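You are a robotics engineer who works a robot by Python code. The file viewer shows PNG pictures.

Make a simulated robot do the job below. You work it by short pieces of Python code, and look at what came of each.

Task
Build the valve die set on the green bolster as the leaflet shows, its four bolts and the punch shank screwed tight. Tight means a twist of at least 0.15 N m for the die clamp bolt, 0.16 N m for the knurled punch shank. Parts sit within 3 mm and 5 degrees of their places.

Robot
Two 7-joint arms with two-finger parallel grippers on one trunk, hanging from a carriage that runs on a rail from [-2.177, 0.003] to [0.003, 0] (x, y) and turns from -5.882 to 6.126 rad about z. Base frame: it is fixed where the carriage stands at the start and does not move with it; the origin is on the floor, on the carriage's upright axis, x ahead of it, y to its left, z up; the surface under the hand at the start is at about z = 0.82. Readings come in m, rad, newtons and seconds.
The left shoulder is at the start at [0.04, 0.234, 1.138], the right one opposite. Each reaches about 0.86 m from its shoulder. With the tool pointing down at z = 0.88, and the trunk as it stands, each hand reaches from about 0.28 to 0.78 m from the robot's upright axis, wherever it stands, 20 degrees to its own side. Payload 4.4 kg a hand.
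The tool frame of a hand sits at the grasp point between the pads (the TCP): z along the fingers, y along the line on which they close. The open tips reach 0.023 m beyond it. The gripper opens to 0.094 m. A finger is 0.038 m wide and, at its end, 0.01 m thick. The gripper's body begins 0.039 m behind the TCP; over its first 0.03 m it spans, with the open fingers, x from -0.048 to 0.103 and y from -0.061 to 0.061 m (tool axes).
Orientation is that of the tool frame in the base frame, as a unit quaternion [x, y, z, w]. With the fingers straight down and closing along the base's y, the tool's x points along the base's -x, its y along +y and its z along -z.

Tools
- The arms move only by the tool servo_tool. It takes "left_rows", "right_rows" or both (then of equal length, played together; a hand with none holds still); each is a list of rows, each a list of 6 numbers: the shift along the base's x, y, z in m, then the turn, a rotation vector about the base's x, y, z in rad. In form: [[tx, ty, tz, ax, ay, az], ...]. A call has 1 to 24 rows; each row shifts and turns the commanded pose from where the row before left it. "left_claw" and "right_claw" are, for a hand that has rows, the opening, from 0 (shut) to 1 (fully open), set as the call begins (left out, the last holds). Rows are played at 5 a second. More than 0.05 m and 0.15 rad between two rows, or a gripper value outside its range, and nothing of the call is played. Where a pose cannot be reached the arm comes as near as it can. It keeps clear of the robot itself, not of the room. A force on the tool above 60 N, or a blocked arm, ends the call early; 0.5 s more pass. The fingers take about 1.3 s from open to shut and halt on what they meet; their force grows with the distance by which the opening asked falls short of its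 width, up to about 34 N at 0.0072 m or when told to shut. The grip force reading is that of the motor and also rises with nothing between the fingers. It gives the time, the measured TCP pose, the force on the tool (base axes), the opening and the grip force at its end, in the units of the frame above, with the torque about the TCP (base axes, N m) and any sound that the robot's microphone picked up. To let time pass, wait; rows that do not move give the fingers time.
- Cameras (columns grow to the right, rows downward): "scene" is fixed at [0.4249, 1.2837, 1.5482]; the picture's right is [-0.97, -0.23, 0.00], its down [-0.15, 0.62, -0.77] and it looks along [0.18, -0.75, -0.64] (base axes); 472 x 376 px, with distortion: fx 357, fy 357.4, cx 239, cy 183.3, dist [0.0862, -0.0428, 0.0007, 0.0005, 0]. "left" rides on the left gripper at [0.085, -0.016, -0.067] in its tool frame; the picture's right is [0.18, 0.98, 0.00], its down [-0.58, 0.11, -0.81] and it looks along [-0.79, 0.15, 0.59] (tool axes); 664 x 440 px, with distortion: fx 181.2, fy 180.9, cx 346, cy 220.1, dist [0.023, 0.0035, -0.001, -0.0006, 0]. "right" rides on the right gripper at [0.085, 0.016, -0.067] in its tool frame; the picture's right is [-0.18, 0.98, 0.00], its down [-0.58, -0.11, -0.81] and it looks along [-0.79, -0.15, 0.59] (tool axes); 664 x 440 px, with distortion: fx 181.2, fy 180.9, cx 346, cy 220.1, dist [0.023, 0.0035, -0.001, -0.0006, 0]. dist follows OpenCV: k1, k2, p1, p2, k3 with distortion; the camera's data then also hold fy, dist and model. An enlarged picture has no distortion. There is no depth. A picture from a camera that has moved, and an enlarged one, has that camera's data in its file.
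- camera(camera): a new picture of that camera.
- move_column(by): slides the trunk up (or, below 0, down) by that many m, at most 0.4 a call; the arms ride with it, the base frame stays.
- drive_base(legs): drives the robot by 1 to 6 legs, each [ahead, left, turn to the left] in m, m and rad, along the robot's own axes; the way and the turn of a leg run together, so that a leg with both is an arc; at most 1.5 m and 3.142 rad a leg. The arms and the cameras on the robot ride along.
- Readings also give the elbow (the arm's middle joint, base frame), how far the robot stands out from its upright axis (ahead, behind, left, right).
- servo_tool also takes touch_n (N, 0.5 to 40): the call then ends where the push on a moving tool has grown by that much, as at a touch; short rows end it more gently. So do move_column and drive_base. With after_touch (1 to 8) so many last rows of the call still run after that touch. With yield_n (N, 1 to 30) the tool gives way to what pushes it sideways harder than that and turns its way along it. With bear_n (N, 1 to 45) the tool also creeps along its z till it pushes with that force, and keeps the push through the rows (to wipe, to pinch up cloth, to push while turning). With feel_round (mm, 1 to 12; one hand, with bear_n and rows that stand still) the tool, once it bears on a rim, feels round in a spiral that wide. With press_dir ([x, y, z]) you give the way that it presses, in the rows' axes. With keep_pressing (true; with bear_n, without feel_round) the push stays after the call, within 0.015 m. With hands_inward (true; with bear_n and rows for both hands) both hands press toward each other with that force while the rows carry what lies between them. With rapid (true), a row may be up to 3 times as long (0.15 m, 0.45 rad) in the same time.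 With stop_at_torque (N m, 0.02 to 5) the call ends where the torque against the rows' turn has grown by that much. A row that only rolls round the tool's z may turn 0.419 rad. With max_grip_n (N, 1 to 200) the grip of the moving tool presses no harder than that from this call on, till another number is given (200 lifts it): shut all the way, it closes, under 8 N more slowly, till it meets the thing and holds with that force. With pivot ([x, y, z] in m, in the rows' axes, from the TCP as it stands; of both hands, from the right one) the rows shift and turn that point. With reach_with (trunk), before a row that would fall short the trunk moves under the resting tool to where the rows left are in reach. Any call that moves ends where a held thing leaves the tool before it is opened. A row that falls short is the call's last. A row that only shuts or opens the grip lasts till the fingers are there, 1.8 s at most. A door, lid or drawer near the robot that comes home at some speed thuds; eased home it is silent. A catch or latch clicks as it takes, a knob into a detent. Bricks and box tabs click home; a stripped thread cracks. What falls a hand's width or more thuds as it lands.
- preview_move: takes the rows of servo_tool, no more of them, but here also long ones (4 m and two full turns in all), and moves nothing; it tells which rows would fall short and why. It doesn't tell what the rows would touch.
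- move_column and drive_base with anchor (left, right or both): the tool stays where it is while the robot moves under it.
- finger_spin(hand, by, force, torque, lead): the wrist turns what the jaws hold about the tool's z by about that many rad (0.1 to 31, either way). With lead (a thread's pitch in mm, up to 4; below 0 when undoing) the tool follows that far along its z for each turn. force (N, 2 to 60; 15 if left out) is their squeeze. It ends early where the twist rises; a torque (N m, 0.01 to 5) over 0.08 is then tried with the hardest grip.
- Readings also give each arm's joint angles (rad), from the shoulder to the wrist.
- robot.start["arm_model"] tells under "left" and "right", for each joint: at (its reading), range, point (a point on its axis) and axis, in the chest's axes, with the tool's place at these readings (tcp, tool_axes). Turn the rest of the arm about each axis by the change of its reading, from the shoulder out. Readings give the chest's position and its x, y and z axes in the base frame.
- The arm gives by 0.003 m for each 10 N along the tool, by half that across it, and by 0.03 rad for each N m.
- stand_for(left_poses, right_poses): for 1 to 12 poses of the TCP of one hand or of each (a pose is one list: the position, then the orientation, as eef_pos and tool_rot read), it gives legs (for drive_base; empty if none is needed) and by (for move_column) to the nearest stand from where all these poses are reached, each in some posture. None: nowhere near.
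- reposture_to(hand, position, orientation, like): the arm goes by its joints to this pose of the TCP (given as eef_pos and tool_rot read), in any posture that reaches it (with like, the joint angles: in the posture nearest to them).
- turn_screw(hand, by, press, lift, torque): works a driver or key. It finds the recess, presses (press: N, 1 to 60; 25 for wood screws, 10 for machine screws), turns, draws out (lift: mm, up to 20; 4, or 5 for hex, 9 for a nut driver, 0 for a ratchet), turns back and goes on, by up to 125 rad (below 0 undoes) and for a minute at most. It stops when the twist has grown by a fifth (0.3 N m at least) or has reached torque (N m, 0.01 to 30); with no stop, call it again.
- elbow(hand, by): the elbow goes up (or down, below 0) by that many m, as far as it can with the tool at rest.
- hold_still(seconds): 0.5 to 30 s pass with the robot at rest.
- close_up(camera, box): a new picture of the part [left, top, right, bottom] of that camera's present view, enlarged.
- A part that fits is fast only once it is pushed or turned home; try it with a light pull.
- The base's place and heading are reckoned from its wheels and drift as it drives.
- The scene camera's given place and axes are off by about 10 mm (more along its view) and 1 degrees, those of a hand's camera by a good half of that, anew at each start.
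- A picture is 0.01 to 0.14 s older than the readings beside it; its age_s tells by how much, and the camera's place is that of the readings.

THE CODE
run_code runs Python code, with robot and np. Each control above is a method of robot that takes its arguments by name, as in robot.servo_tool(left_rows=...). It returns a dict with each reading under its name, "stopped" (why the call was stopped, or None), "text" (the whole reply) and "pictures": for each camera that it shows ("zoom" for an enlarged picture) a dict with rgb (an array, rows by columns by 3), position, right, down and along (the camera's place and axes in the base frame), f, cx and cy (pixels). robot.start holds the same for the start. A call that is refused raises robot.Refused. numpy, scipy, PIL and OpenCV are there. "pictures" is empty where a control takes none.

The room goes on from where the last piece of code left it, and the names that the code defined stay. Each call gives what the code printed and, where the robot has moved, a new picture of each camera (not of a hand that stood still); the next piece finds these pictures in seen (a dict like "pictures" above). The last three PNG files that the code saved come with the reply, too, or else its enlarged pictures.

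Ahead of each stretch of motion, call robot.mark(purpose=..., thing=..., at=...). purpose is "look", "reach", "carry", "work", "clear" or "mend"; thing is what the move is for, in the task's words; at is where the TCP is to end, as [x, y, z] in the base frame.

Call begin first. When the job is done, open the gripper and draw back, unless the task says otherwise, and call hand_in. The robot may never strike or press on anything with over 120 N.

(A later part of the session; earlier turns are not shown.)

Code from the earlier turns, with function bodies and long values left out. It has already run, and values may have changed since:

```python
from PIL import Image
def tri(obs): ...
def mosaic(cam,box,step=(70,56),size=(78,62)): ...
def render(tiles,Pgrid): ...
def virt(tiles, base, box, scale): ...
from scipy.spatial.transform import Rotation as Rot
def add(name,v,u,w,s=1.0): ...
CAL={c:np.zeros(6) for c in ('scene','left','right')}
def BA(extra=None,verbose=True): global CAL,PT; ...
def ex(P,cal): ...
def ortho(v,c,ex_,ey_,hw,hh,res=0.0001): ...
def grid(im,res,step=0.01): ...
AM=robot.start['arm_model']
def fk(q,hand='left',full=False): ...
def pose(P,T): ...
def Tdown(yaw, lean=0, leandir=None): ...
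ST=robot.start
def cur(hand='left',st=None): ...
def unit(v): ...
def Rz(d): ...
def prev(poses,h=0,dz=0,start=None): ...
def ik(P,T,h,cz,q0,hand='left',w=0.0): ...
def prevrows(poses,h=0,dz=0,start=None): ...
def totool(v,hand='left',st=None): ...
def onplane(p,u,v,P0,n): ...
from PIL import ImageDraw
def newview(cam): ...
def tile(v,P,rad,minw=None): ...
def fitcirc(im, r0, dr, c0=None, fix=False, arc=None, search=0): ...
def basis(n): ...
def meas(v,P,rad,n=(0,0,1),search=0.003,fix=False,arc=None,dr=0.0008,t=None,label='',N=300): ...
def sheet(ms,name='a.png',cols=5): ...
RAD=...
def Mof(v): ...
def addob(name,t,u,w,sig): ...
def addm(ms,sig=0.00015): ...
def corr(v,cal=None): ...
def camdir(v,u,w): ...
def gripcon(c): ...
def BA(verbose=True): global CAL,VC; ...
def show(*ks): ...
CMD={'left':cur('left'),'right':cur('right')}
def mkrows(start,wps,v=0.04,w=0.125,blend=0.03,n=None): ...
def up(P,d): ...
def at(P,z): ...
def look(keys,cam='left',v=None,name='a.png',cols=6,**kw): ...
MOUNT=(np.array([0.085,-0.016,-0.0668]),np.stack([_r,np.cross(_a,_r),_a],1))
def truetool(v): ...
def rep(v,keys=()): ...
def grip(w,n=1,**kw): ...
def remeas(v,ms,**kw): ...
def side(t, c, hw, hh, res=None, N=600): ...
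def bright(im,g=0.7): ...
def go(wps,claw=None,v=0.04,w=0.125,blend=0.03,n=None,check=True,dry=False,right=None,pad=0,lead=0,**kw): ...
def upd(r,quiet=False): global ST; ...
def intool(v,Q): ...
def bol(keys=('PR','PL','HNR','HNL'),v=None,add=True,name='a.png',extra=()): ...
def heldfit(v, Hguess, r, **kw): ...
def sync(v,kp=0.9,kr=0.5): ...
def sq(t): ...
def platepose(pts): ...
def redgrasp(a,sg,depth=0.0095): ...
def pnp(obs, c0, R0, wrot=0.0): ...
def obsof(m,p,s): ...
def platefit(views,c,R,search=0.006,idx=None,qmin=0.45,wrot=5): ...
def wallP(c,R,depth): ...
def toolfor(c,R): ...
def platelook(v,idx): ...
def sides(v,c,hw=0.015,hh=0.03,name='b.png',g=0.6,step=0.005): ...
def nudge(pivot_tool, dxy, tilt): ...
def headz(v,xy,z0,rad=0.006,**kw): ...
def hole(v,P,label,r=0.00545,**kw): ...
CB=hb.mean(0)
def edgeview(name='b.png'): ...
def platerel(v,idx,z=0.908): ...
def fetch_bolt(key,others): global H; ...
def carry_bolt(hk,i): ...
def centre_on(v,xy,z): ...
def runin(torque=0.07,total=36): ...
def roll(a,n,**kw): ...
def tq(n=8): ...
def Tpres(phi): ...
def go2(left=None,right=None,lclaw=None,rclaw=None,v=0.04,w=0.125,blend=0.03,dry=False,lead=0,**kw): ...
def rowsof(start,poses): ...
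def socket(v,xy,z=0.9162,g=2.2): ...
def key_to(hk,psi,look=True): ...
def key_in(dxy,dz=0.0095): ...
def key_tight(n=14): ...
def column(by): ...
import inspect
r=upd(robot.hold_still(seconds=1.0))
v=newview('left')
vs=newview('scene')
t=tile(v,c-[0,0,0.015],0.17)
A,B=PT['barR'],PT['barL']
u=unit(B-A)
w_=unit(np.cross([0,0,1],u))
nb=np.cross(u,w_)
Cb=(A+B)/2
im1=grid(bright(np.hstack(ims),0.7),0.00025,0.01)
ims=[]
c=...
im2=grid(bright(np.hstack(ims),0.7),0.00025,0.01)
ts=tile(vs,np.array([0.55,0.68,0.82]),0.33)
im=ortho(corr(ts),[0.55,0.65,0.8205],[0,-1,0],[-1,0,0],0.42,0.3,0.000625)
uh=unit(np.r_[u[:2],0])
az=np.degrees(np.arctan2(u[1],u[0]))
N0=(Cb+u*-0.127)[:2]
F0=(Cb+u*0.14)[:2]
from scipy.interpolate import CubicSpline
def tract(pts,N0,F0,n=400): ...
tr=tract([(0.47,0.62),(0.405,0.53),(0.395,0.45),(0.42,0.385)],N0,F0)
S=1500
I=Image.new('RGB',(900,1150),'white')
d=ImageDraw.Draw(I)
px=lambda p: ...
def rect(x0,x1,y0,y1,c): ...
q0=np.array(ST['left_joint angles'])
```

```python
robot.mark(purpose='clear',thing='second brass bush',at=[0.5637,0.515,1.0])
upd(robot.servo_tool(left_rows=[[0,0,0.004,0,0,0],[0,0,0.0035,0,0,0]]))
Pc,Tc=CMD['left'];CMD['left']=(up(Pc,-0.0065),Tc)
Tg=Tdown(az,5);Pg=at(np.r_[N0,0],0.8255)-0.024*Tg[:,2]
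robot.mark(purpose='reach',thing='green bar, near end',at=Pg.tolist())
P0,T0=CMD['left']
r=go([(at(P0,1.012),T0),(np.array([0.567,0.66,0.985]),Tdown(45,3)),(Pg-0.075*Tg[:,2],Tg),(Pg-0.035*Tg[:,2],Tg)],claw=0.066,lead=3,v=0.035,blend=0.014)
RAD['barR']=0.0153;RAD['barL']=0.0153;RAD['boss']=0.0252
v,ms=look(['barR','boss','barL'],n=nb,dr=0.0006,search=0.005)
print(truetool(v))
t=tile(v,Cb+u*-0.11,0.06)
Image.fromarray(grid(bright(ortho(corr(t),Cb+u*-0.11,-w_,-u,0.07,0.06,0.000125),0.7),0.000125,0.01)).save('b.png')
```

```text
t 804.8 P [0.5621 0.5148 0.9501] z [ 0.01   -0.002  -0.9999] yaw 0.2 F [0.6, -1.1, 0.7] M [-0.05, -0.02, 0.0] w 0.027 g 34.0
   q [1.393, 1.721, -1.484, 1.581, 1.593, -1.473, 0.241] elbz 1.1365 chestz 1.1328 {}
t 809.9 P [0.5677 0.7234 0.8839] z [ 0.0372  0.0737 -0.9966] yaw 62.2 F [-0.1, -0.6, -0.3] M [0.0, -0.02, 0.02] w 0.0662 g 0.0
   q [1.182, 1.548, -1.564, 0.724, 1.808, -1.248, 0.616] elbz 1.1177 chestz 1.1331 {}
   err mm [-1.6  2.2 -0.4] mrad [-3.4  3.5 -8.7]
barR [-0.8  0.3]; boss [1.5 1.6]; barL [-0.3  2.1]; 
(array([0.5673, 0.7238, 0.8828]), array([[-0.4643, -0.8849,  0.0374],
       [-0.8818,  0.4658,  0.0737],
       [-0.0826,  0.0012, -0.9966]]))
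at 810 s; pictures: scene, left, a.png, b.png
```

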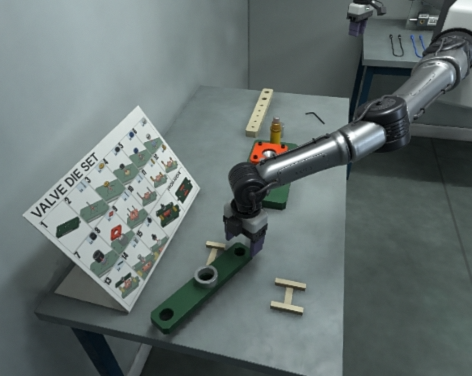

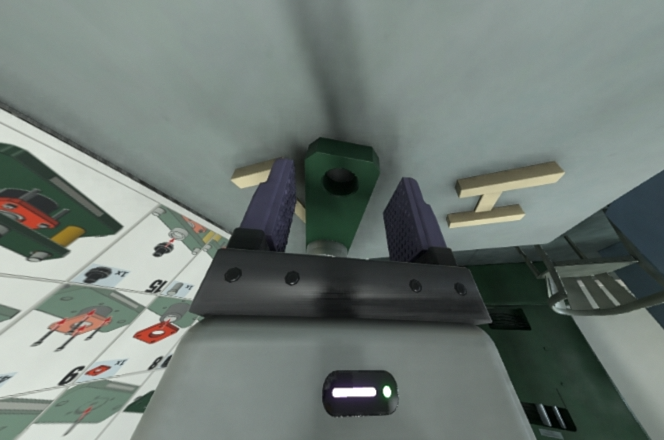

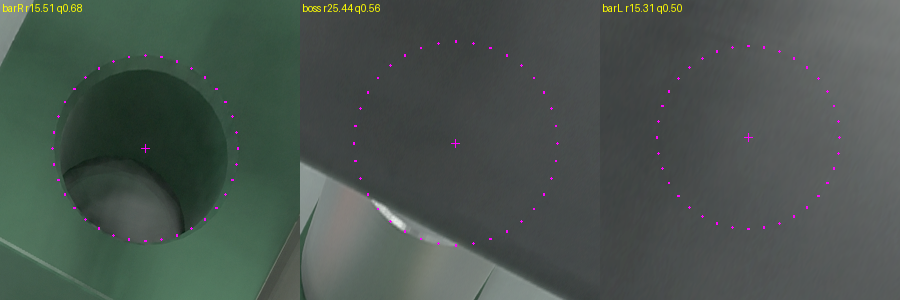

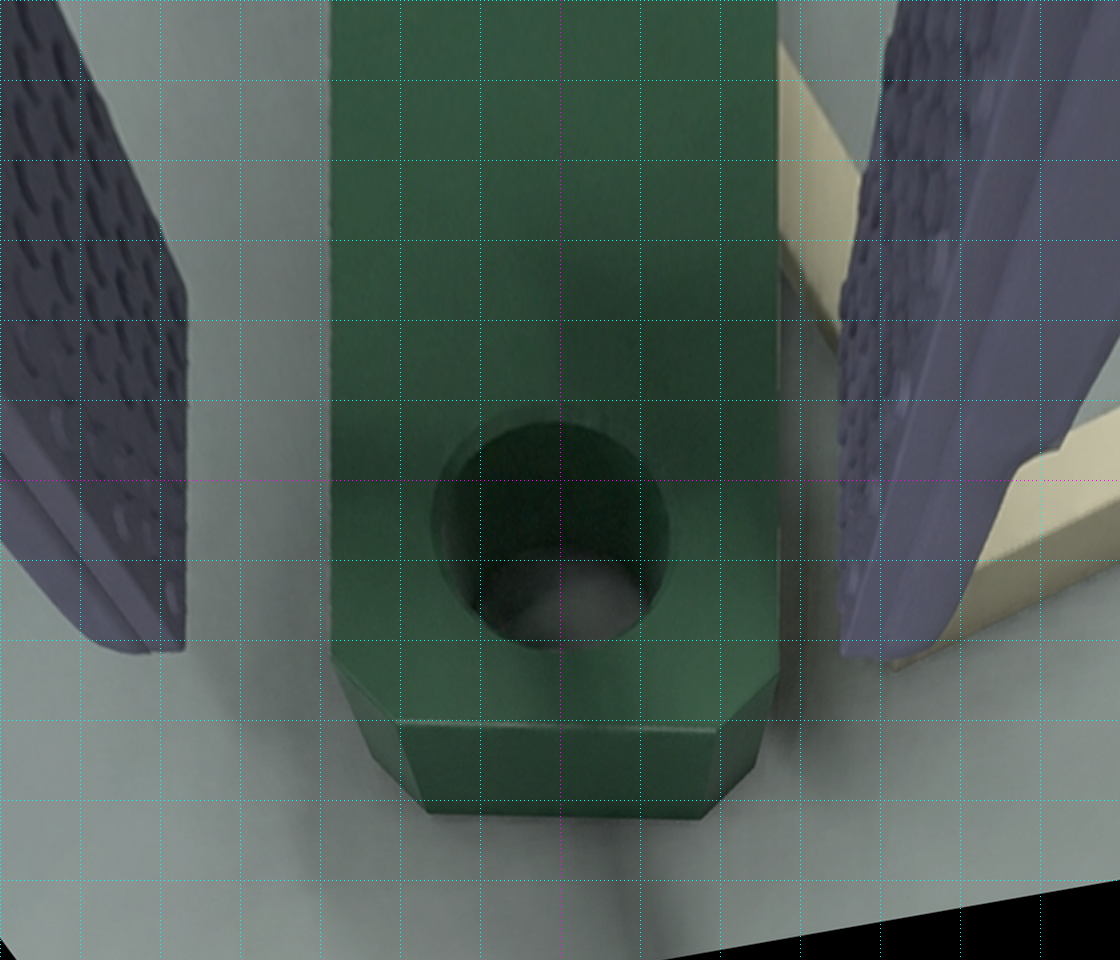

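```python
cpos=corr(v)['position']
G=Cb+u*-0.11+(-w_)*(893-560)*0.000125+(-u)*(670-480)*0.000125;G=cpos+(G-cpos)*(0.8205-cpos[2])/(G[2]-cpos[2])
print('rest corner',G,(G-Cb)@uh,(G-Cb)@-w_)
Pt,Tt=truetool(v);Pc,Tc=CMD['left']
tgt=Pg+w_*0.0022
d=tgt-Pt;print(d)
r=go([(Pc+d*[0.85,0.85,1],Tc)],v=0.008,touch_n=6)
print(np.round(cur()[0],4))
v=newview('left');print(truetool(v)[0])
t=tile(v,Cb+u*-0.12,0.055);Image.fromarray(bright(t['rgb'],0.7)).resize((996,660)).save('a.png')
vs=newview('scene');ts=tile(vs,Cb+u*-0.12,0.06);Image.fromarray(bright(ts['rgb'],0.7)).resize((944,752)).save('b.png')
```

```text
rest corner [0.6187 0.7135 0.8205] -0.11584858204792926 0.04747842369103057
[ 0.0014  0.0011 -0.0334]
t 811.9 P [0.5686 0.724  0.8501] z [ 0.0372  0.0737 -0.9966] yaw 62.2 F [0.5, -0.6, 0.7] M [0.01, -0.02, 0.01] w 0.0662 g 0.0
   q [1.091, 1.489, -1.6, 0.644, 1.92, -1.173, 0.569] elbz 1.1015 chestz 1.1331 {}
   err mm [-1.8  1.8 -0.8] mrad [-3.4  3.5 -8.7]
[0.5686 0.724  0.8501]
[0.5702 0.725  0.8497]
at 812 s; pictures: scene, left, a.png, b.png
```

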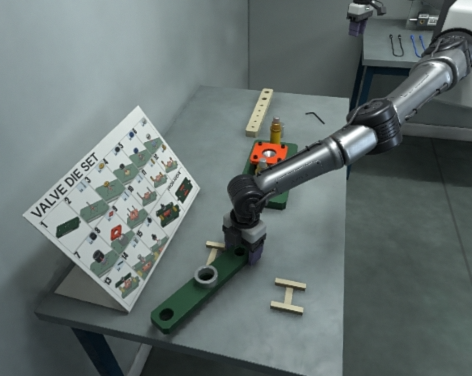

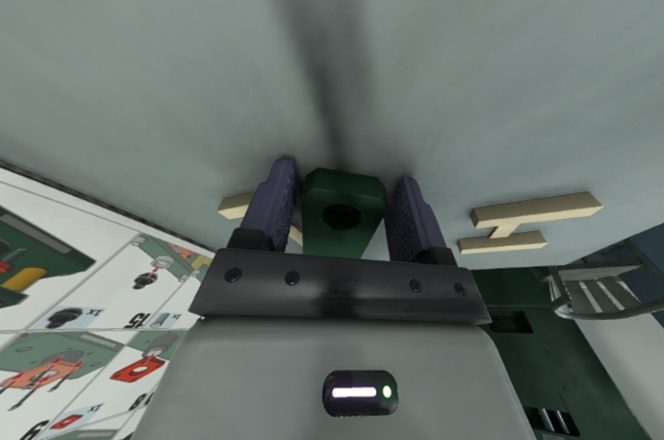

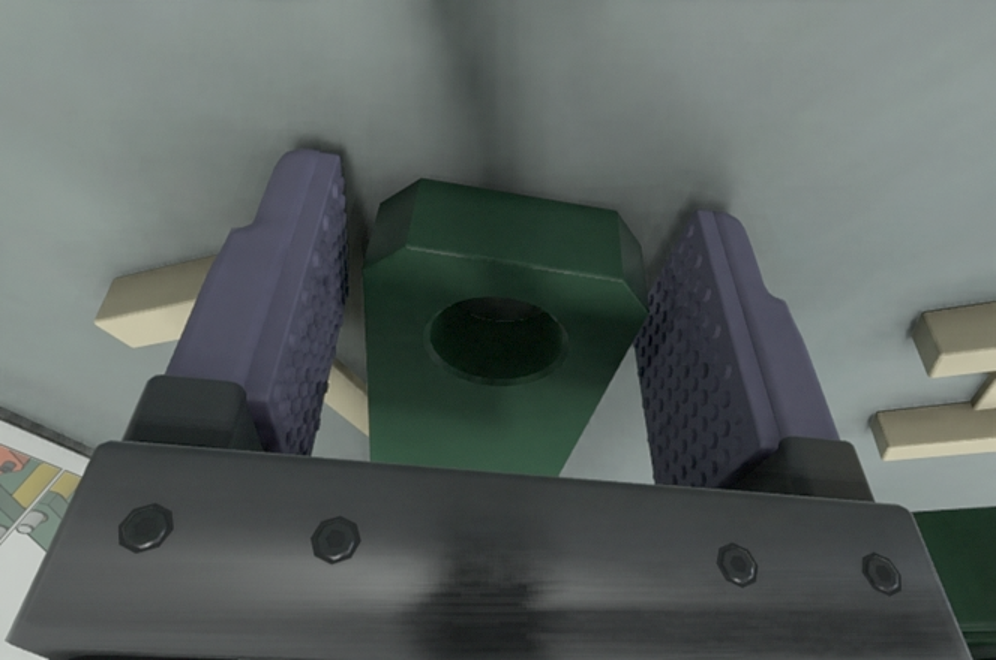

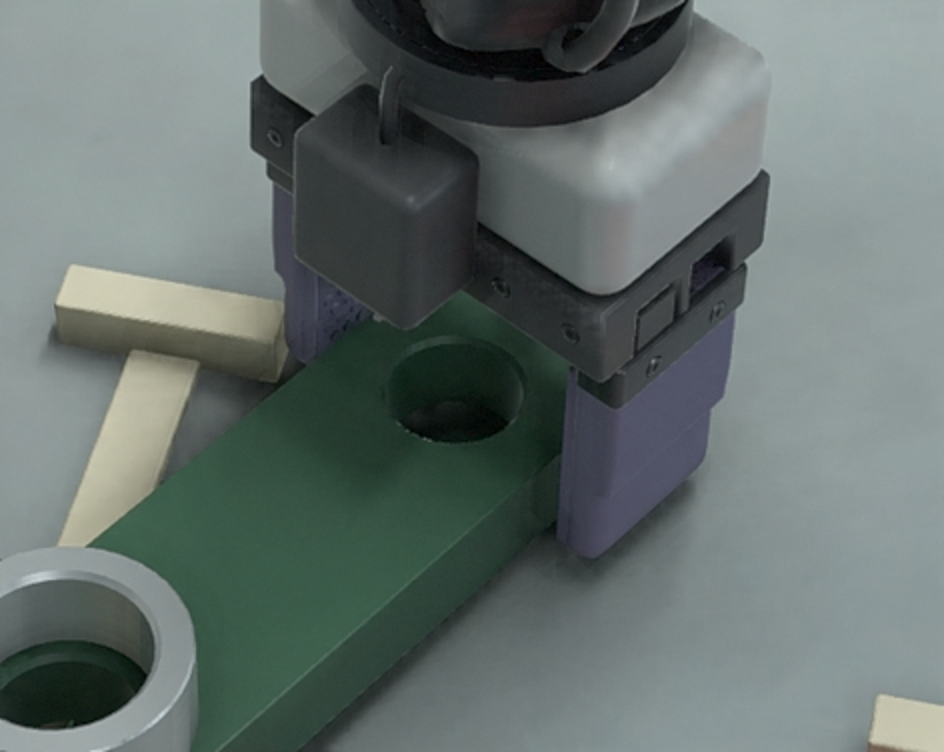

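```python
robot.mark(purpose='work',thing='green bar, drawn into reach',at=[0.52,0.68,0.853])
r=grip(0.0)
Pc0,Tc0=CMD['left']
tr=tract([(0.47,0.63),(0.395,0.55),(0.366,0.47),(0.37,0.405)],N0,F0)
sN=np.r_[0,np.cumsum(np.linalg.norm(np.diff([n for n,a in tr],axis=0),axis=1))]
Npt=np.r_[N0,0.832];off=Tc0.T@(Npt-Pc0)
def dragpose(s,lift=0.006):
    i=np.searchsorted(sN,s).clip(0,len(tr)-1);N,a=tr[i]
    tilt=np.interp(s,[0,0.01,0.095,0.125,1],[4.7,3.6,2.4,-0.5,-0.6])
    T=Tdown(a,5-4.7+tilt);return np.r_[N,0.832+lift]-T@off,T
print(sN[-1],tr[-1])
r=go([(up(Pc0,0.004),Tc0)]+[dragpose(s) for s in(0.012,0.04,0.07)],v=0.01,blend=0.005,pad=3)
print(r.get('left_mean force'),r['left_wrist_torque'],r.get('sound'))
v=newview('left');vs=newview('scene');ts=tile(vs,Cb+u*-0.05,0.17);Image.fromarray(bright(ts['rgb'],0.7)).resize((944,752)).save('b.png')
```

```text
t 813.1 P [0.5684 0.7241 0.8499] z [ 0.0339  0.079  -0.9963] yaw 62.5 F [0.5, 0.9, 0.3] M [-0.01, 0.26, 0.06] w 0.0564 g 34.0
   q [1.091, 1.491, -1.602, 0.651, 1.911, -1.171, 0.581] elbz 1.1056 chestz 1.1331 {'left_mean force': [0.4, 0.13, 0.05]}
0.4008414387591221 (array([0.37 , 0.405]), np.float64(64.8584596034425))
t 816.1 P [0.5196 0.6763 0.8537] z [ 0.0256  0.0529 -0.9983] yaw 57.8 F [1.1, 1.3, -7.3] M [0.24, 0.04, -0.08] w 0.0558 g 32.0
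   q [1.176, 1.737, -1.681, 1.162, 1.798, -1.107, 0.773] elbz 1.1406 chestz 1.1328 {'left_mean force': [1.09, 1.52, -7.31]}
   err mm [ 0.4  2.5 -3.3] mrad [ 7.9  2.8 -8.3]
[1.09, 1.52, -7.31] [0.24, 0.04, -0.08] None
at 816 s; pictures: scene, left, b.png
```

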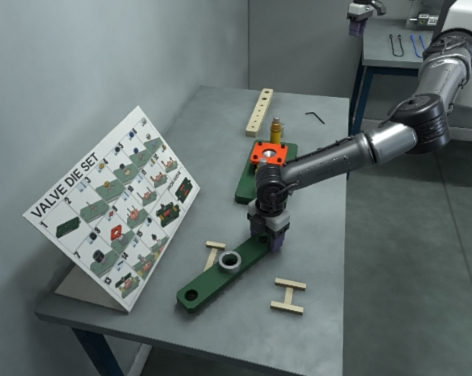

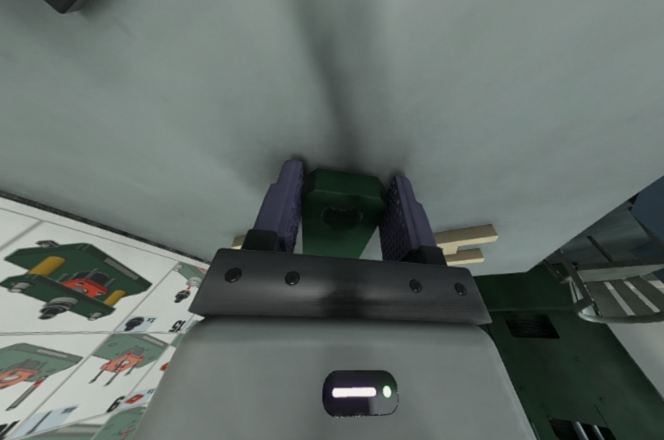

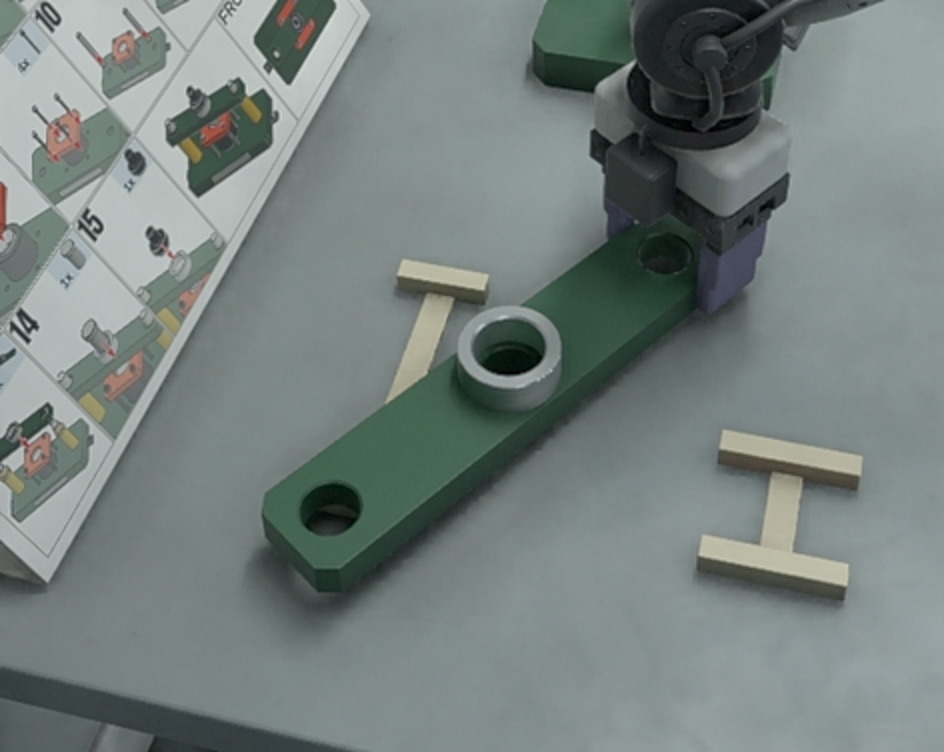

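```python
tr2=tract([(0.47,0.63),(0.395,0.55),(0.363,0.465),(0.368,0.385)],N0,F0)
def clear(tr):
    m=1
    for N,a in tr:
        e=np.array([np.cos(np.radians(a)),np.sin(np.radians(a))]);f=np.array([e[1],-e[0]])
        for c in([0.492,0.540],[0.5,0.548]):
            q=np.array(c)-N
            if -0.02<q@e<0.28: m=min(m,q@f-0.028)
    return m
print(clear(tr),clear(tr2),tr2[-1],min(n[0] for n,a in tr2))
N,a=tr2[-1];e=np.array([np.cos(np.radians(a)),np.sin(np.radians(a))]);Cp=N+0.127*e;D=0.112
qL=np.array(ST['left_joint angles']);qR=np.array(ST['right_joint angles'])
print([np.round(AM[h]['range'],2).tolist() for h in('left','right')])
for h in(19,22,25):
    print('heading',h)
    for nm,c,yw,z in(('pick',Cp,a,0.847),('up',Cp,a,1.005),('hover',CB[:2],90,1.005),('seat',CB[:2],90,0.951)):
        e2=np.array([np.cos(np.radians(yw)),np.sin(np.radians(yw))])
        ql,el=ik(np.r_[c+D*e2,z],Tdown(yw+180),h,1.133,np.r_[qL[:6],-1.5]);qr,er=ik(np.r_[c-D*e2,z],Tdown(yw+180),h,1.133,np.r_[qR[:6],0.4],hand='right')
        print(' ',nm,np.round(ql,2),round(el,4),np.round(qr,2),round(er,4))
def P7(P,T): return [*map(float,P),*map(float,Rot.from_matrix(T).as_quat())]
Ls=[];Rs=[]
for c,yw,z in((Cp,a,0.847),(Cp,a,1.005),(CB[:2],90,1.005),(CB[:2],90,0.951)):
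    e2=np.array([np.cos(np.radians(yw)),np.sin(np.radians(yw))]);Ls.append((np.r_[c+D*e2,z],Tdown(yw+180)));Rs.append((np.r_[c-D*e2,z],Tdown(yw+180)))
print(robot.stand_for(left_poses=[P7(*p) for p in Ls],right_poses=[P7(*p) for p in Rs])['text'])
```

```text
0.025086301544526634 0.023894044762322406 (array([0.368, 0.385]), np.float64(66.49542486763806)) 0.3620276547786306
[[[-1.15, 2.97], [-0.4, 2.57], [-2.57, 2.57], [0.03, 2.51], [-2.86, 2.86], [-2.01, 2.01], [-3.0, 3.0]], [[-1.15, 2.97], [-0.4, 2.57], [-2.57, 2.57], [0.03, 2.51], [-2.86, 2.86], [-2.01, 2.01], [-3.0, 3.0]]]
heading 19
  pick [ 1.43  0.79 -1.71  1.06  1.6  -1.32 -2.03] 0.0 [ 1.3  -0.4  -1.57  0.88  1.3  -1.46 -2.68] 0.0098
  up [ 1.68  0.83 -1.66  1.14  1.64 -1.59 -2.01] 0.0 [ 1.65 -0.4  -1.57  0.92  1.64 -1.57 -2.65] 0.0054
  hover [ 1.67  0.49 -1.7   0.85  1.69 -1.57 -1.55] 0.0 [ 1.61 -0.14 -1.52  0.79  1.56 -1.63  2.83] 0.0
  seat [ 1.59  0.49 -1.71  0.85  1.67 -1.49 -1.55] 0.0 [ 1.52 -0.14 -1.52  0.79  1.49 -1.57  2.83] 0.0
heading 22
  pick [ 1.44  0.69 -1.72  0.99  1.61 -1.32 -2.07] 0.0 [ 1.38 -0.38 -1.71  0.86  1.48 -1.41 -2.66] 0.0
  up [ 1.68  0.73 -1.67  1.07  1.65 -1.58 -2.04] 0.0 [ 1.61 -0.35 -1.52  0.95  1.58 -1.63 -2.61] 0.0
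  hover [ 1.67  0.38 -1.7   0.73  1.7  -1.57 -1.61] 0.0 [ 1.6  -0.04 -1.51  0.89  1.56 -1.63  2.89] 0.0
  seat [ 1.59  0.38 -1.71  0.74  1.68 -1.49 -1.6 ] 0.0 [ 1.51 -0.04 -1.51  0.9   1.48 -1.58  2.89] 0.0
heading 25
  pick [ 1.44  0.59 -1.72  0.9   1.62 -1.33 -2.11] 0.0 [ 1.39 -0.3  -1.71  0.94  1.47 -1.41 -2.6 ] 0.0
  up [ 1.67  0.64 -1.68  0.98  1.67 -1.58 -2.07] 0.0 [ 1.61 -0.28 -1.51  1.02  1.58 -1.63 -2.56] 0.0
  hover [ 1.66  0.26 -1.71  0.59  1.71 -1.58 -1.68] 0.0 [ 1.6   0.05 -1.5   0.98  1.55 -1.64  2.94] 0.0
  seat [ 1.58  0.26 -1.72  0.6   1.7  -1.5  -1.68] 0.0 [ 1.5   0.05 -1.49  0.99  1.47 -1.59  2.94] 0.0
legs: None
by: None
at 816 s; pictures: scene
```

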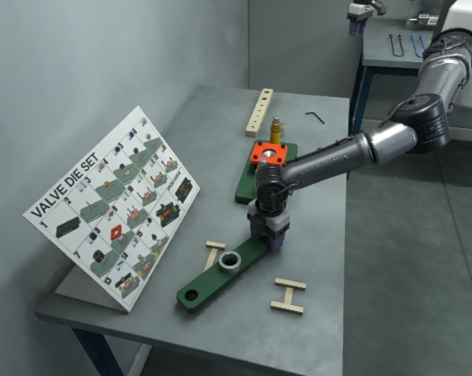

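```python
h0=np.degrees(np.arctan2(ST['chest axes'][0][1],ST['chest axes'][0][0]));print(h0)
def both(c,yw,z,lflip=0,D=0.112):
    e2=np.array([np.cos(np.radians(yw)),np.sin(np.radians(yw))]);c=np.asarray(c)[:2]
    return (np.r_[c+D*e2,z],Tdown(yw+lflip)),(np.r_[c-D*e2,z],Tdown(yw))
def prev2(seq,dh):
    a_={}
    for k,hn in enumerate(('left','right')):
        P,T=cur(hn);rows=[]
        for s in seq:
            Q,U=s[k];Q=Rz(-dh)@Q;U=Rz(-dh)@U
            rows.append([float(x) for x in list(Q-P)+list(Rot.from_matrix(U@T.T).as_rotvec())]);P,T=Q,U
        a_[hn+'_rows']=rows
    return robot.preview_move(**a_)['text']
for lf in(0,180):
    seq=[both(Cp,a,0.95,lf),both(Cp,a,0.847,lf),both(Cp,a,1.005,lf),both(CB,90,1.005,lf),both(CB,90,0.951,lf)]
    print('flip',lf,robot.stand_for(left_poses=[P7(*s[0]) for s in seq],right_poses=[P7(*s[1]) for s in seq])['text'])
    for h in(22,25,27):
        print(' ',h,prev2(seq,h-h0))
```

```text
-21.6035231155109
flip 0 legs: None
by: None
  22 every row is in reach
  25 every row is in reach
  27 every row is in reach
flip 180 legs: None
by: None
  22 left hand would fall short: row 1, 2, 3, 4, 5 (row 1: joint 2, 7 at its end (1 is at the shoulder); short by 0.173 m and 0.716 rad; another posture of the arm reaches the last pose; with reach_with the robot looks for a place from which the rows are in reach)
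  25 left hand would fall short: row 1, 2, 3, 4, 5 (row 1: joint 2, 7 at its end (1 is at the shoulder); short by 0.193 m and 0.733 rad; another posture of the arm reaches the last pose; with reach_with the robot looks for a place from which the rows are in reach)
  27 left hand would fall short: row 1, 2, 3, 4, 5 (row 1: joint 2, 7 at its end (1 is at the shoulder); short by 0.208 m and 0.75 rad; another posture of the arm reaches the last pose; with reach_with the robot looks for a place from which the rows are in reach)
at 816 s; pictures: scene
```

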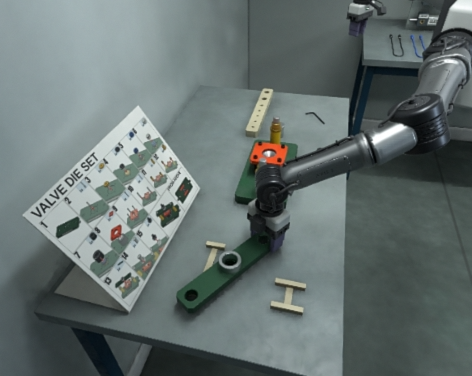

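```python
i0=np.searchsorted(sN,0.07);Nn,an=tr[i0];en=np.array([np.cos(np.radians(an)),np.sin(np.radians(an))])
tr=tract([(0.47,0.63),(0.395,0.55),(0.363,0.465),(0.368,0.385)],Nn,Nn+0.267*en)
sN=0.07+np.r_[0,np.cumsum(np.linalg.norm(np.diff([n for n,a in tr],axis=0),axis=1))]
print(sN[-1],tr[-1],clear(tr))
robot.mark(purpose='work',thing='green bar, drawn into reach of both hands',at=[0.368,0.385,0.85])
r=go([dragpose(s,0.007) for s in(0.095,0.125,0.15,0.19)],v=0.011,blend=0.01,pad=2)
print(r.get('left_mean force'),r['left_wrist_torque'],[l for l in r['text'].split('\n') if 'sound' in l or 'hear' in l])
vs=newview('scene');ts=tile(vs,np.array([0.52,0.7,0.84]),0.2);Image.fromarray(bright(ts['rgb'],0.7)).resize((944,752)).save('b.png')
```

```text
0.4207111309344033 (array([0.368, 0.385]), np.float64(66.4647469802731)) 0.02379145247907433
t 819.1 P [0.4324 0.5942 0.8573] z [-0.0009 -0.0027 -1.    ] yaw 52.9 F [1.8, 2.4, -11.2] M [-0.01, -0.18, -0.04] w 0.0561 g 32.2
   q [1.155, 1.988, -1.702, 1.693, 1.693, -1.049, 0.96] elbz 1.1794 chestz 1.133 {'left_mean force': [1.76, 2.28, -12.1]}
   err mm [ 0.6  1.4 -0.9] mrad [ 0.2 -1.3  0.9]
[1.76, 2.28, -12.1] [-0.01, -0.18, -0.04] []
at 819 s; pictures: scene, left, b.png
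```

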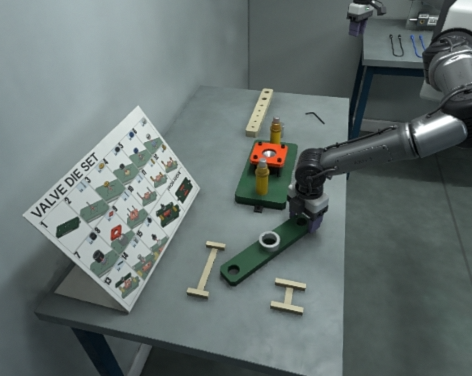

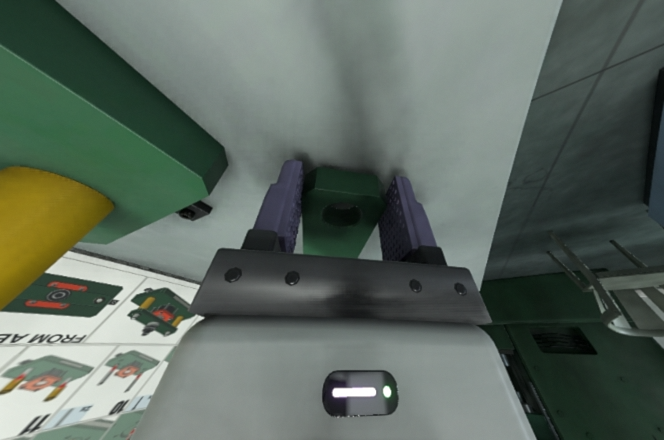

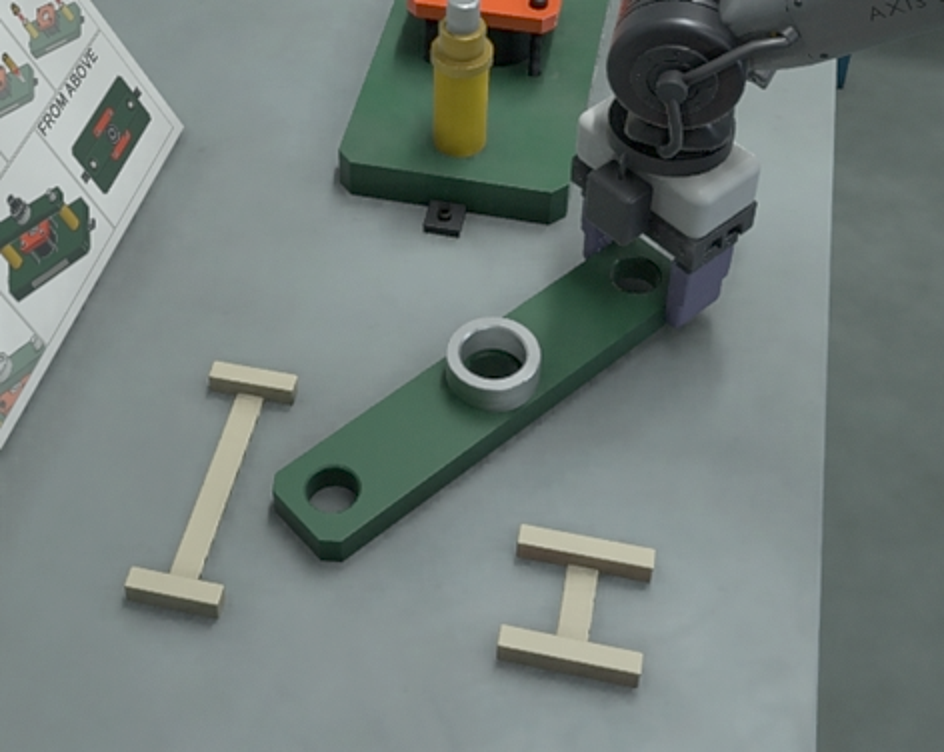

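```python
ss=list(np.arange(0.21,sN[-1]-0.025,0.02))
Pe,Te=dragpose(sN[-1],-0.0015);Te=Tdown(tr[-1][1],0.3)
r=go([dragpose(s,0.006) for s in ss]+[dragpose(sN[-1]-0.008,0.005),(Pe,Te)],v=0.02,blend=0.008,pad=2)
print(r.get('left_mean force'),r['left_wrist_torque'])
vs=newview('scene');ts=tile(vs,np.array([0.44,0.5,0.84]),0.18);Image.fromarray(bright(ts['rgb'],0.7)).resize((944,752)).save('b.png')
print(r['text'])
```

```text
t 822.4 P [0.3689 0.386  0.8511] z [-0.0011  0.0017 -1.    ] yaw 66.3 F [1.3, 3.9, -3.3] M [0.02, -0.11, 0.05] w 0.0561 g 32.7
   q [1.143, 1.953, -1.731, 2.351, 1.271, -1.068, 1.995] elbz 1.1775 chestz 1.1353 {'left_mean force': [1.67, 4.4, -5.66]}
   err mm [1.1 3.1 1.4] mrad [-3.1  3.2 -2.3]
[1.67, 4.4, -5.66] [0.02, -0.11, 0.05]
clock: 822.4
left_eef_pos: [0.3689, 0.386, 0.8511]
left_tool_rot: [-0.547, 0.837, 0.001, 0.0]
left_contact_force: [1.3, 3.9, -3.3]
left_mean force: [1.67, 4.4, -5.66]
left_wrist_torque: [0.02, -0.11, 0.05]
left_grip_width: 0.0561
left_grasp_force: 32.7
left_joint angles: [1.143, 1.953, -1.731, 2.351, 1.271, -1.068, 1.995]
left_elbow: [0.1617, 0.5751, 1.1775]
right_eef_pos: [0.3387, -0.2883, 1.0609]
right_tool_rot: [0.304, 0.953, 0.002, -0.003]
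right_contact_force: [0.5, -0.1, -0.5]
right_mean force: [-0.04, -0.53, -0.26]
right_wrist_torque: [0.01, 0.0, 0.01]
right_grip_width: 0.0294
right_grasp_force: 0.1
right_joint angles: [1.628, 0.71, -1.372, 2.107, 1.738, -1.749, 1.656]
right_elbow: [0.1518, -0.5514, 1.1576]
left joints allow a turn about the tool's z of: [5.061, -1.047]
trunk travel left (down, up): [-0.271, 0.499]
robot x, y, heading: [-0.0005, -0.0005, -0.38]
stands out: [0.473, 0.143, 0.662, 0.527]
chest position: [0.001, 0.0005, 1.1353]
chest axes: [[0.9298, -0.3681, -0.0002], [0.3681, 0.9298, 0.0004], [0.0001, -0.0004, 1.0]]
at 822 s; pictures: scene, left, b.png
```

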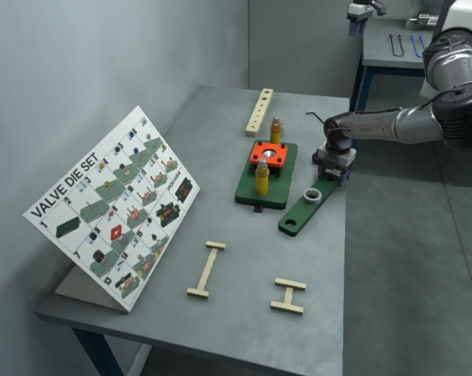

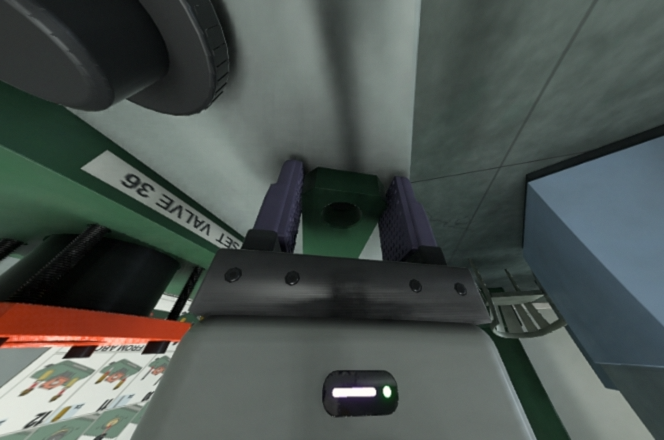

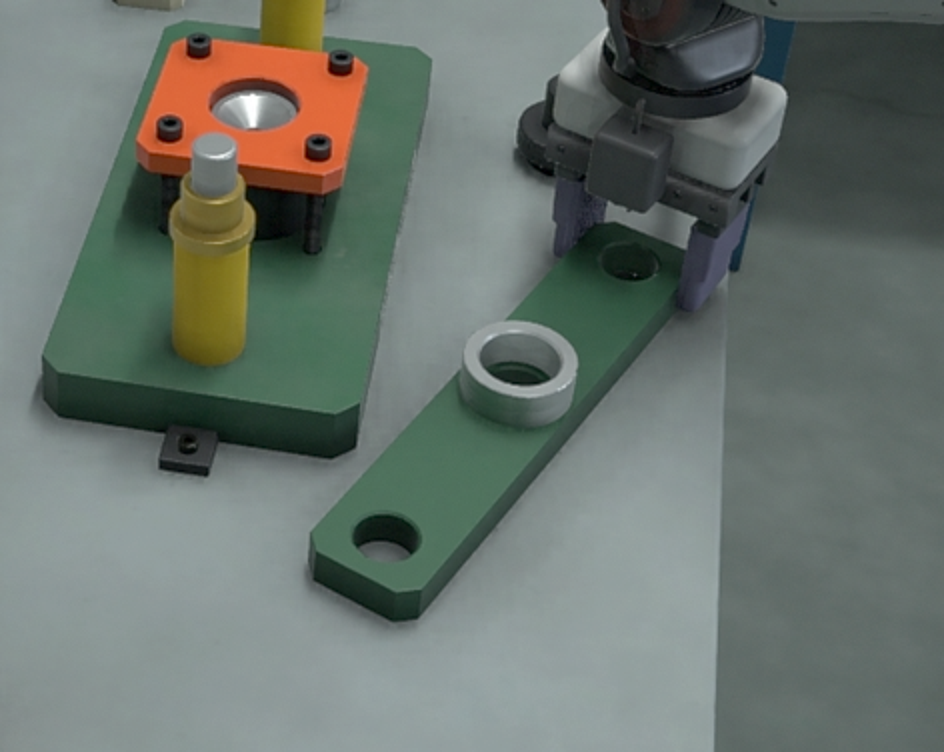

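```python
N,a=tr[-1];e=np.array([np.cos(np.radians(a)),np.sin(np.radians(a))]);Cp=N+[0.001,0.002]+0.127*e
PT['barR']=np.r_[Cp-0.115*e,0.8407];PT['barL']=np.r_[Cp+0.115*e,0.8407];PT['boss']=np.r_[Cp,0.8607]
v=newview('left');m1=meas(v,PT['barR'],0.0153,dr=0.0006,search=0.005,label='R')
vs=newview('scene');mm=[meas(vs,PT[k],RAD[k],dr=0.001,search=0.007,label=k) for k in('barR','boss','barL')]
for m in [m1]+mm: print(m['name'],np.round(m['Q'],4),round(m['r']*1000,2),round(m['q'],2))
sheet([m1]+mm,'b.png',4)
A,B=m1['Q'],mm[2]['Q'];e=unit((B-A)[:2]);a=np.degrees(np.arctan2(e[1],e[0]));Cp=(A+B)[:2]/2;print(Cp,a,np.linalg.norm(B-A))
assert abs(a-66.4)<2.5
(Lp,LT),(Rp,RT)=both(Cp,a,0.847)
robot.mark(purpose='reach',thing='green bar, far end (left hand)',at=Lp.tolist())
P0,T0=CMD['left']
r=go([(at(P0,0.912),T0),(at(Lp,0.912),LT),(at(Lp,0.89),LT)],claw=0.072,lead=3,v=0.035,blend=0.02)
robot.mark(purpose='reach',thing='green bar, near end (right hand)',at=Rp.tolist())
r=upd(robot.drive_base(legs=[[0,0,float(np.radians(24-h0))]],anchor='left'));print(r['text'])
```

```text
R [0.3749 0.4009 0.8407] 15.63 0.93
barR [0.3745 0.3995 0.8407] 15.46 0.63
boss [0.4208 0.5057 0.8607] 25.95 0.79
barL [0.4675 0.611  0.8407] 15.52 0.78
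[0.4212 0.5059] 66.23732077335734 0.22965111943905533
t 827.1 P [0.4653 0.6103 0.8892] z [-0.0033 -0.0022 -1.    ] yaw 66.3 F [0.1, 0.1, -0.3] M [0.01, 0.03, 0.0] w 0.0721 g 0.0
   q [1.213, 1.936, -1.634, 1.573, 1.707, -1.178, 1.14] elbz 1.1724 chestz 1.1393 {}
   err mm [-1.   1.9 -0.8] mrad [-2.2  3.4  1.6]
t 833.9 P [0.4712 0.6064 0.888 ] z [-0.004  -0.0049 -1.    ] yaw 65.7 F [0.7, 0.5, 1.1] M [-0.01, 0.01, 0.0] w 0.0721 g 0.1
   q [1.395, 0.637, -1.463, 0.934, 1.459, -1.492, 1.028] elbz 1.0808 chestz 1.1336 {}
clock: 833.9
left_eef_pos: [0.4712, 0.6064, 0.888]
left_tool_rot: [-0.542, 0.84, -0.001, -0.003]
left_contact_force: [0.7, 0.5, 1.1]
left_wrist_torque: [-0.01, 0.01, 0.0]
left_grip_width: 0.0721
left_grasp_force: 0.1
left_joint angles: [1.395, 0.637, -1.463, 0.934, 1.459, -1.492, 1.028]
left_elbow: [0.1507, 0.5384, 1.0808]
right_eef_pos: [0.4442, 0.0365, 1.0614]
right_tool_rot: [-0.085, 0.996, 0.0, -0.005]
right_contact_force: [-1.1, 0.3, 0.0]
right_wrist_torque: [0.0, -0.02, -0.03]
right_grip_width: 0.0294
right_grasp_force: 0.0
right_joint angles: [1.632, 0.71, -1.37, 2.105, 1.744, -1.751, 1.656]
right_elbow: [0.4957, -0.2822, 1.1601]
trunk travel left (down, up): [-0.271, 0.499]
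robot x, y, heading: [-0.0004, -0.003, 0.413]
stands out: [0.726, 0.094, 0.5, 0.527]
chest position: [-0.0001, 0.0004, 1.1336]
chest axes: [[0.917, 0.3988, 0.0], [-0.3988, 0.917, 0.0001], [0.0001, -0.0001, 1.0]]
at 834 s; pictures: scene, right, left, b.png
```

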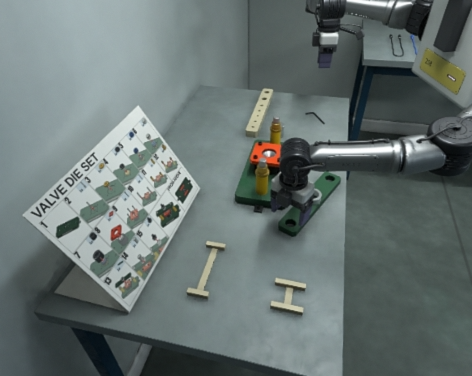

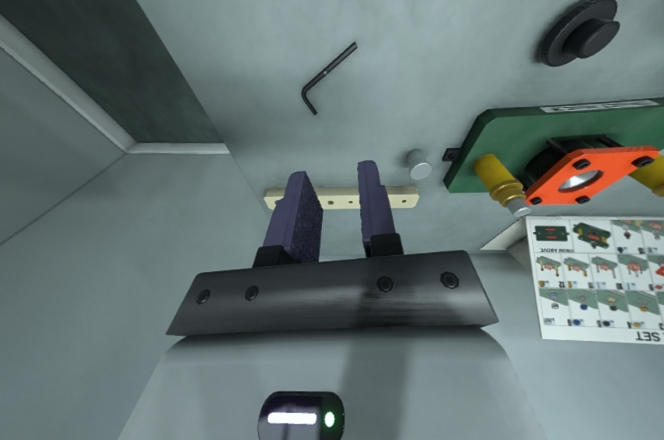

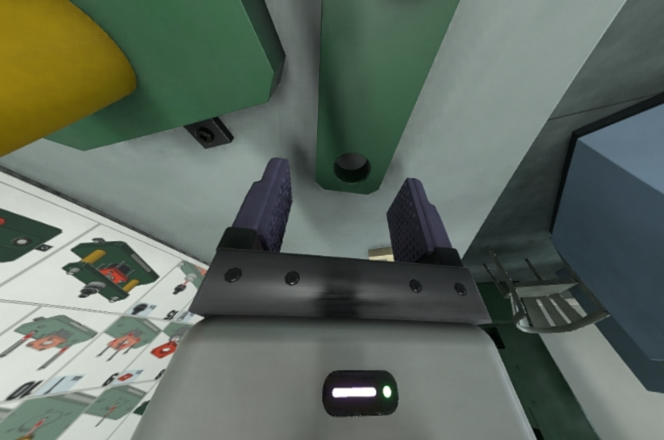

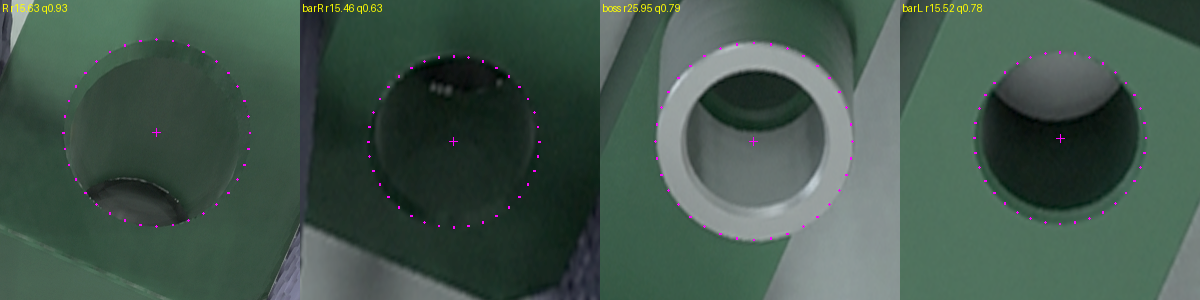

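```python
CMD['left']=cur('left');CMD['right']=cur('right')
print(MOUNT)
PT['barR']=m1['Q'].copy();PT['barL']=mm[2]['Q'].copy();PT['boss']=mm[1]['Q'].copy();RAD['boss']=0.0257
v,ms=look(['barL','boss'],dr=0.0006,search=0.008)
print(truetool(v)[0],cur()[0])
```

```text
(array([ 0.085 , -0.016 , -0.0668]), array([[ 0.185 , -0.5808, -0.7927],
       [ 0.9827,  0.1093,  0.1492],
       [ 0.    , -0.8067,  0.591 ]]))
barL [-0.5 -2.9]; boss [7.6 0.2]; 
[0.4714 0.6057 0.8883] [0.4712 0.6064 0.888 ]
at 834 s; pictures: a.png
```

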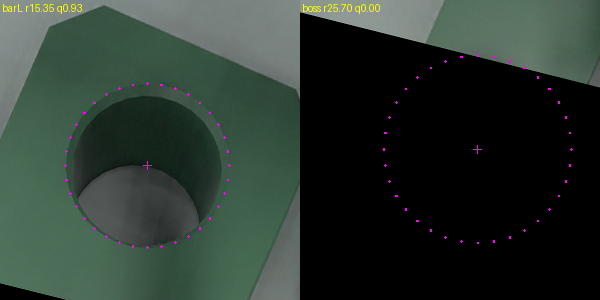

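```python
offw=np.array([0.0,-0.0018,0])
(Lp,LT),(Rp,RT)=both(Cp+offw[:2],a,0.847)
P0,T0=CMD['right']
r=go2(left=[(at(Lp,0.885),LT)],right=[(np.array([0.385,0.33,0.97]),Tdown(58)),(at(Rp,0.925),RT),(at(Rp,0.885),RT)],rclaw=0.072,v=0.035,blend=0.03)
vl=newview('left');vr=newview('right')
print(list(CAL.keys()),CAL.get('right'))
if 'right' not in CAL: CAL['right']=np.zeros(6)
ml=meas(vl,PT['barL']+offw,0.0155,dr=0.0006,search=0.006,label='L');mr=meas(vr,PT['barR']+offw,0.0155,dr=0.001,search=0.01,label='R')
for m in(ml,mr): print(np.round(m['Q'],4),round(m['r']*1000,2),round(m['q'],2))
print(truetool(vl)[0],cur('right')[0]);sheet([ml,mr],'a.png',2)
t=tile(vr,PT['barR'],0.07);e3=np.r_[e,0];f3=np.array([e[1],-e[0],0])
Image.fromarray(grid(bright(ortho(corr(t),PT['barR']+offw,f3,-e3,0.075,0.06,0.000125),0.7),0.000125,0.01)).save('b.png')
```

```text
left t 837.7 P [0.4651 0.6058 0.8853] err [-1.2 -0.8  0.3] [-5.   3.9 -2.8] F [0.0, 0.3, -0.7] w 0.0721 q [1.388, 0.654, -1.461, 0.962, 1.456, -1.489, 1.047] elbow [0.1488, 0.5396, 1.0782]
right t 837.7 P [0.3756 0.4011 0.8847] err [-0.5 -0.5 -0.3] [-2.2  3.4  1.6] F [0.5, -0.3, -0.4] w 0.0722 q [1.405, -0.332, -1.606, 0.929, 1.436, -1.494, 0.524] elbow [0.3811, 0.0744, 1.0742]
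['scene', 'left', 'right'] [ 0.0033 -0.0002  0.0018  0.0048  0.0026  0.0054]
[0.4681 0.6098 0.8407] 15.58 0.87
[0.3763 0.3998 0.8407] 15.47 0.63
[0.4666 0.6065 0.8871] [0.3756 0.4011 0.8847]
at 838 s; pictures: scene, right, left, a.png, b.png
```

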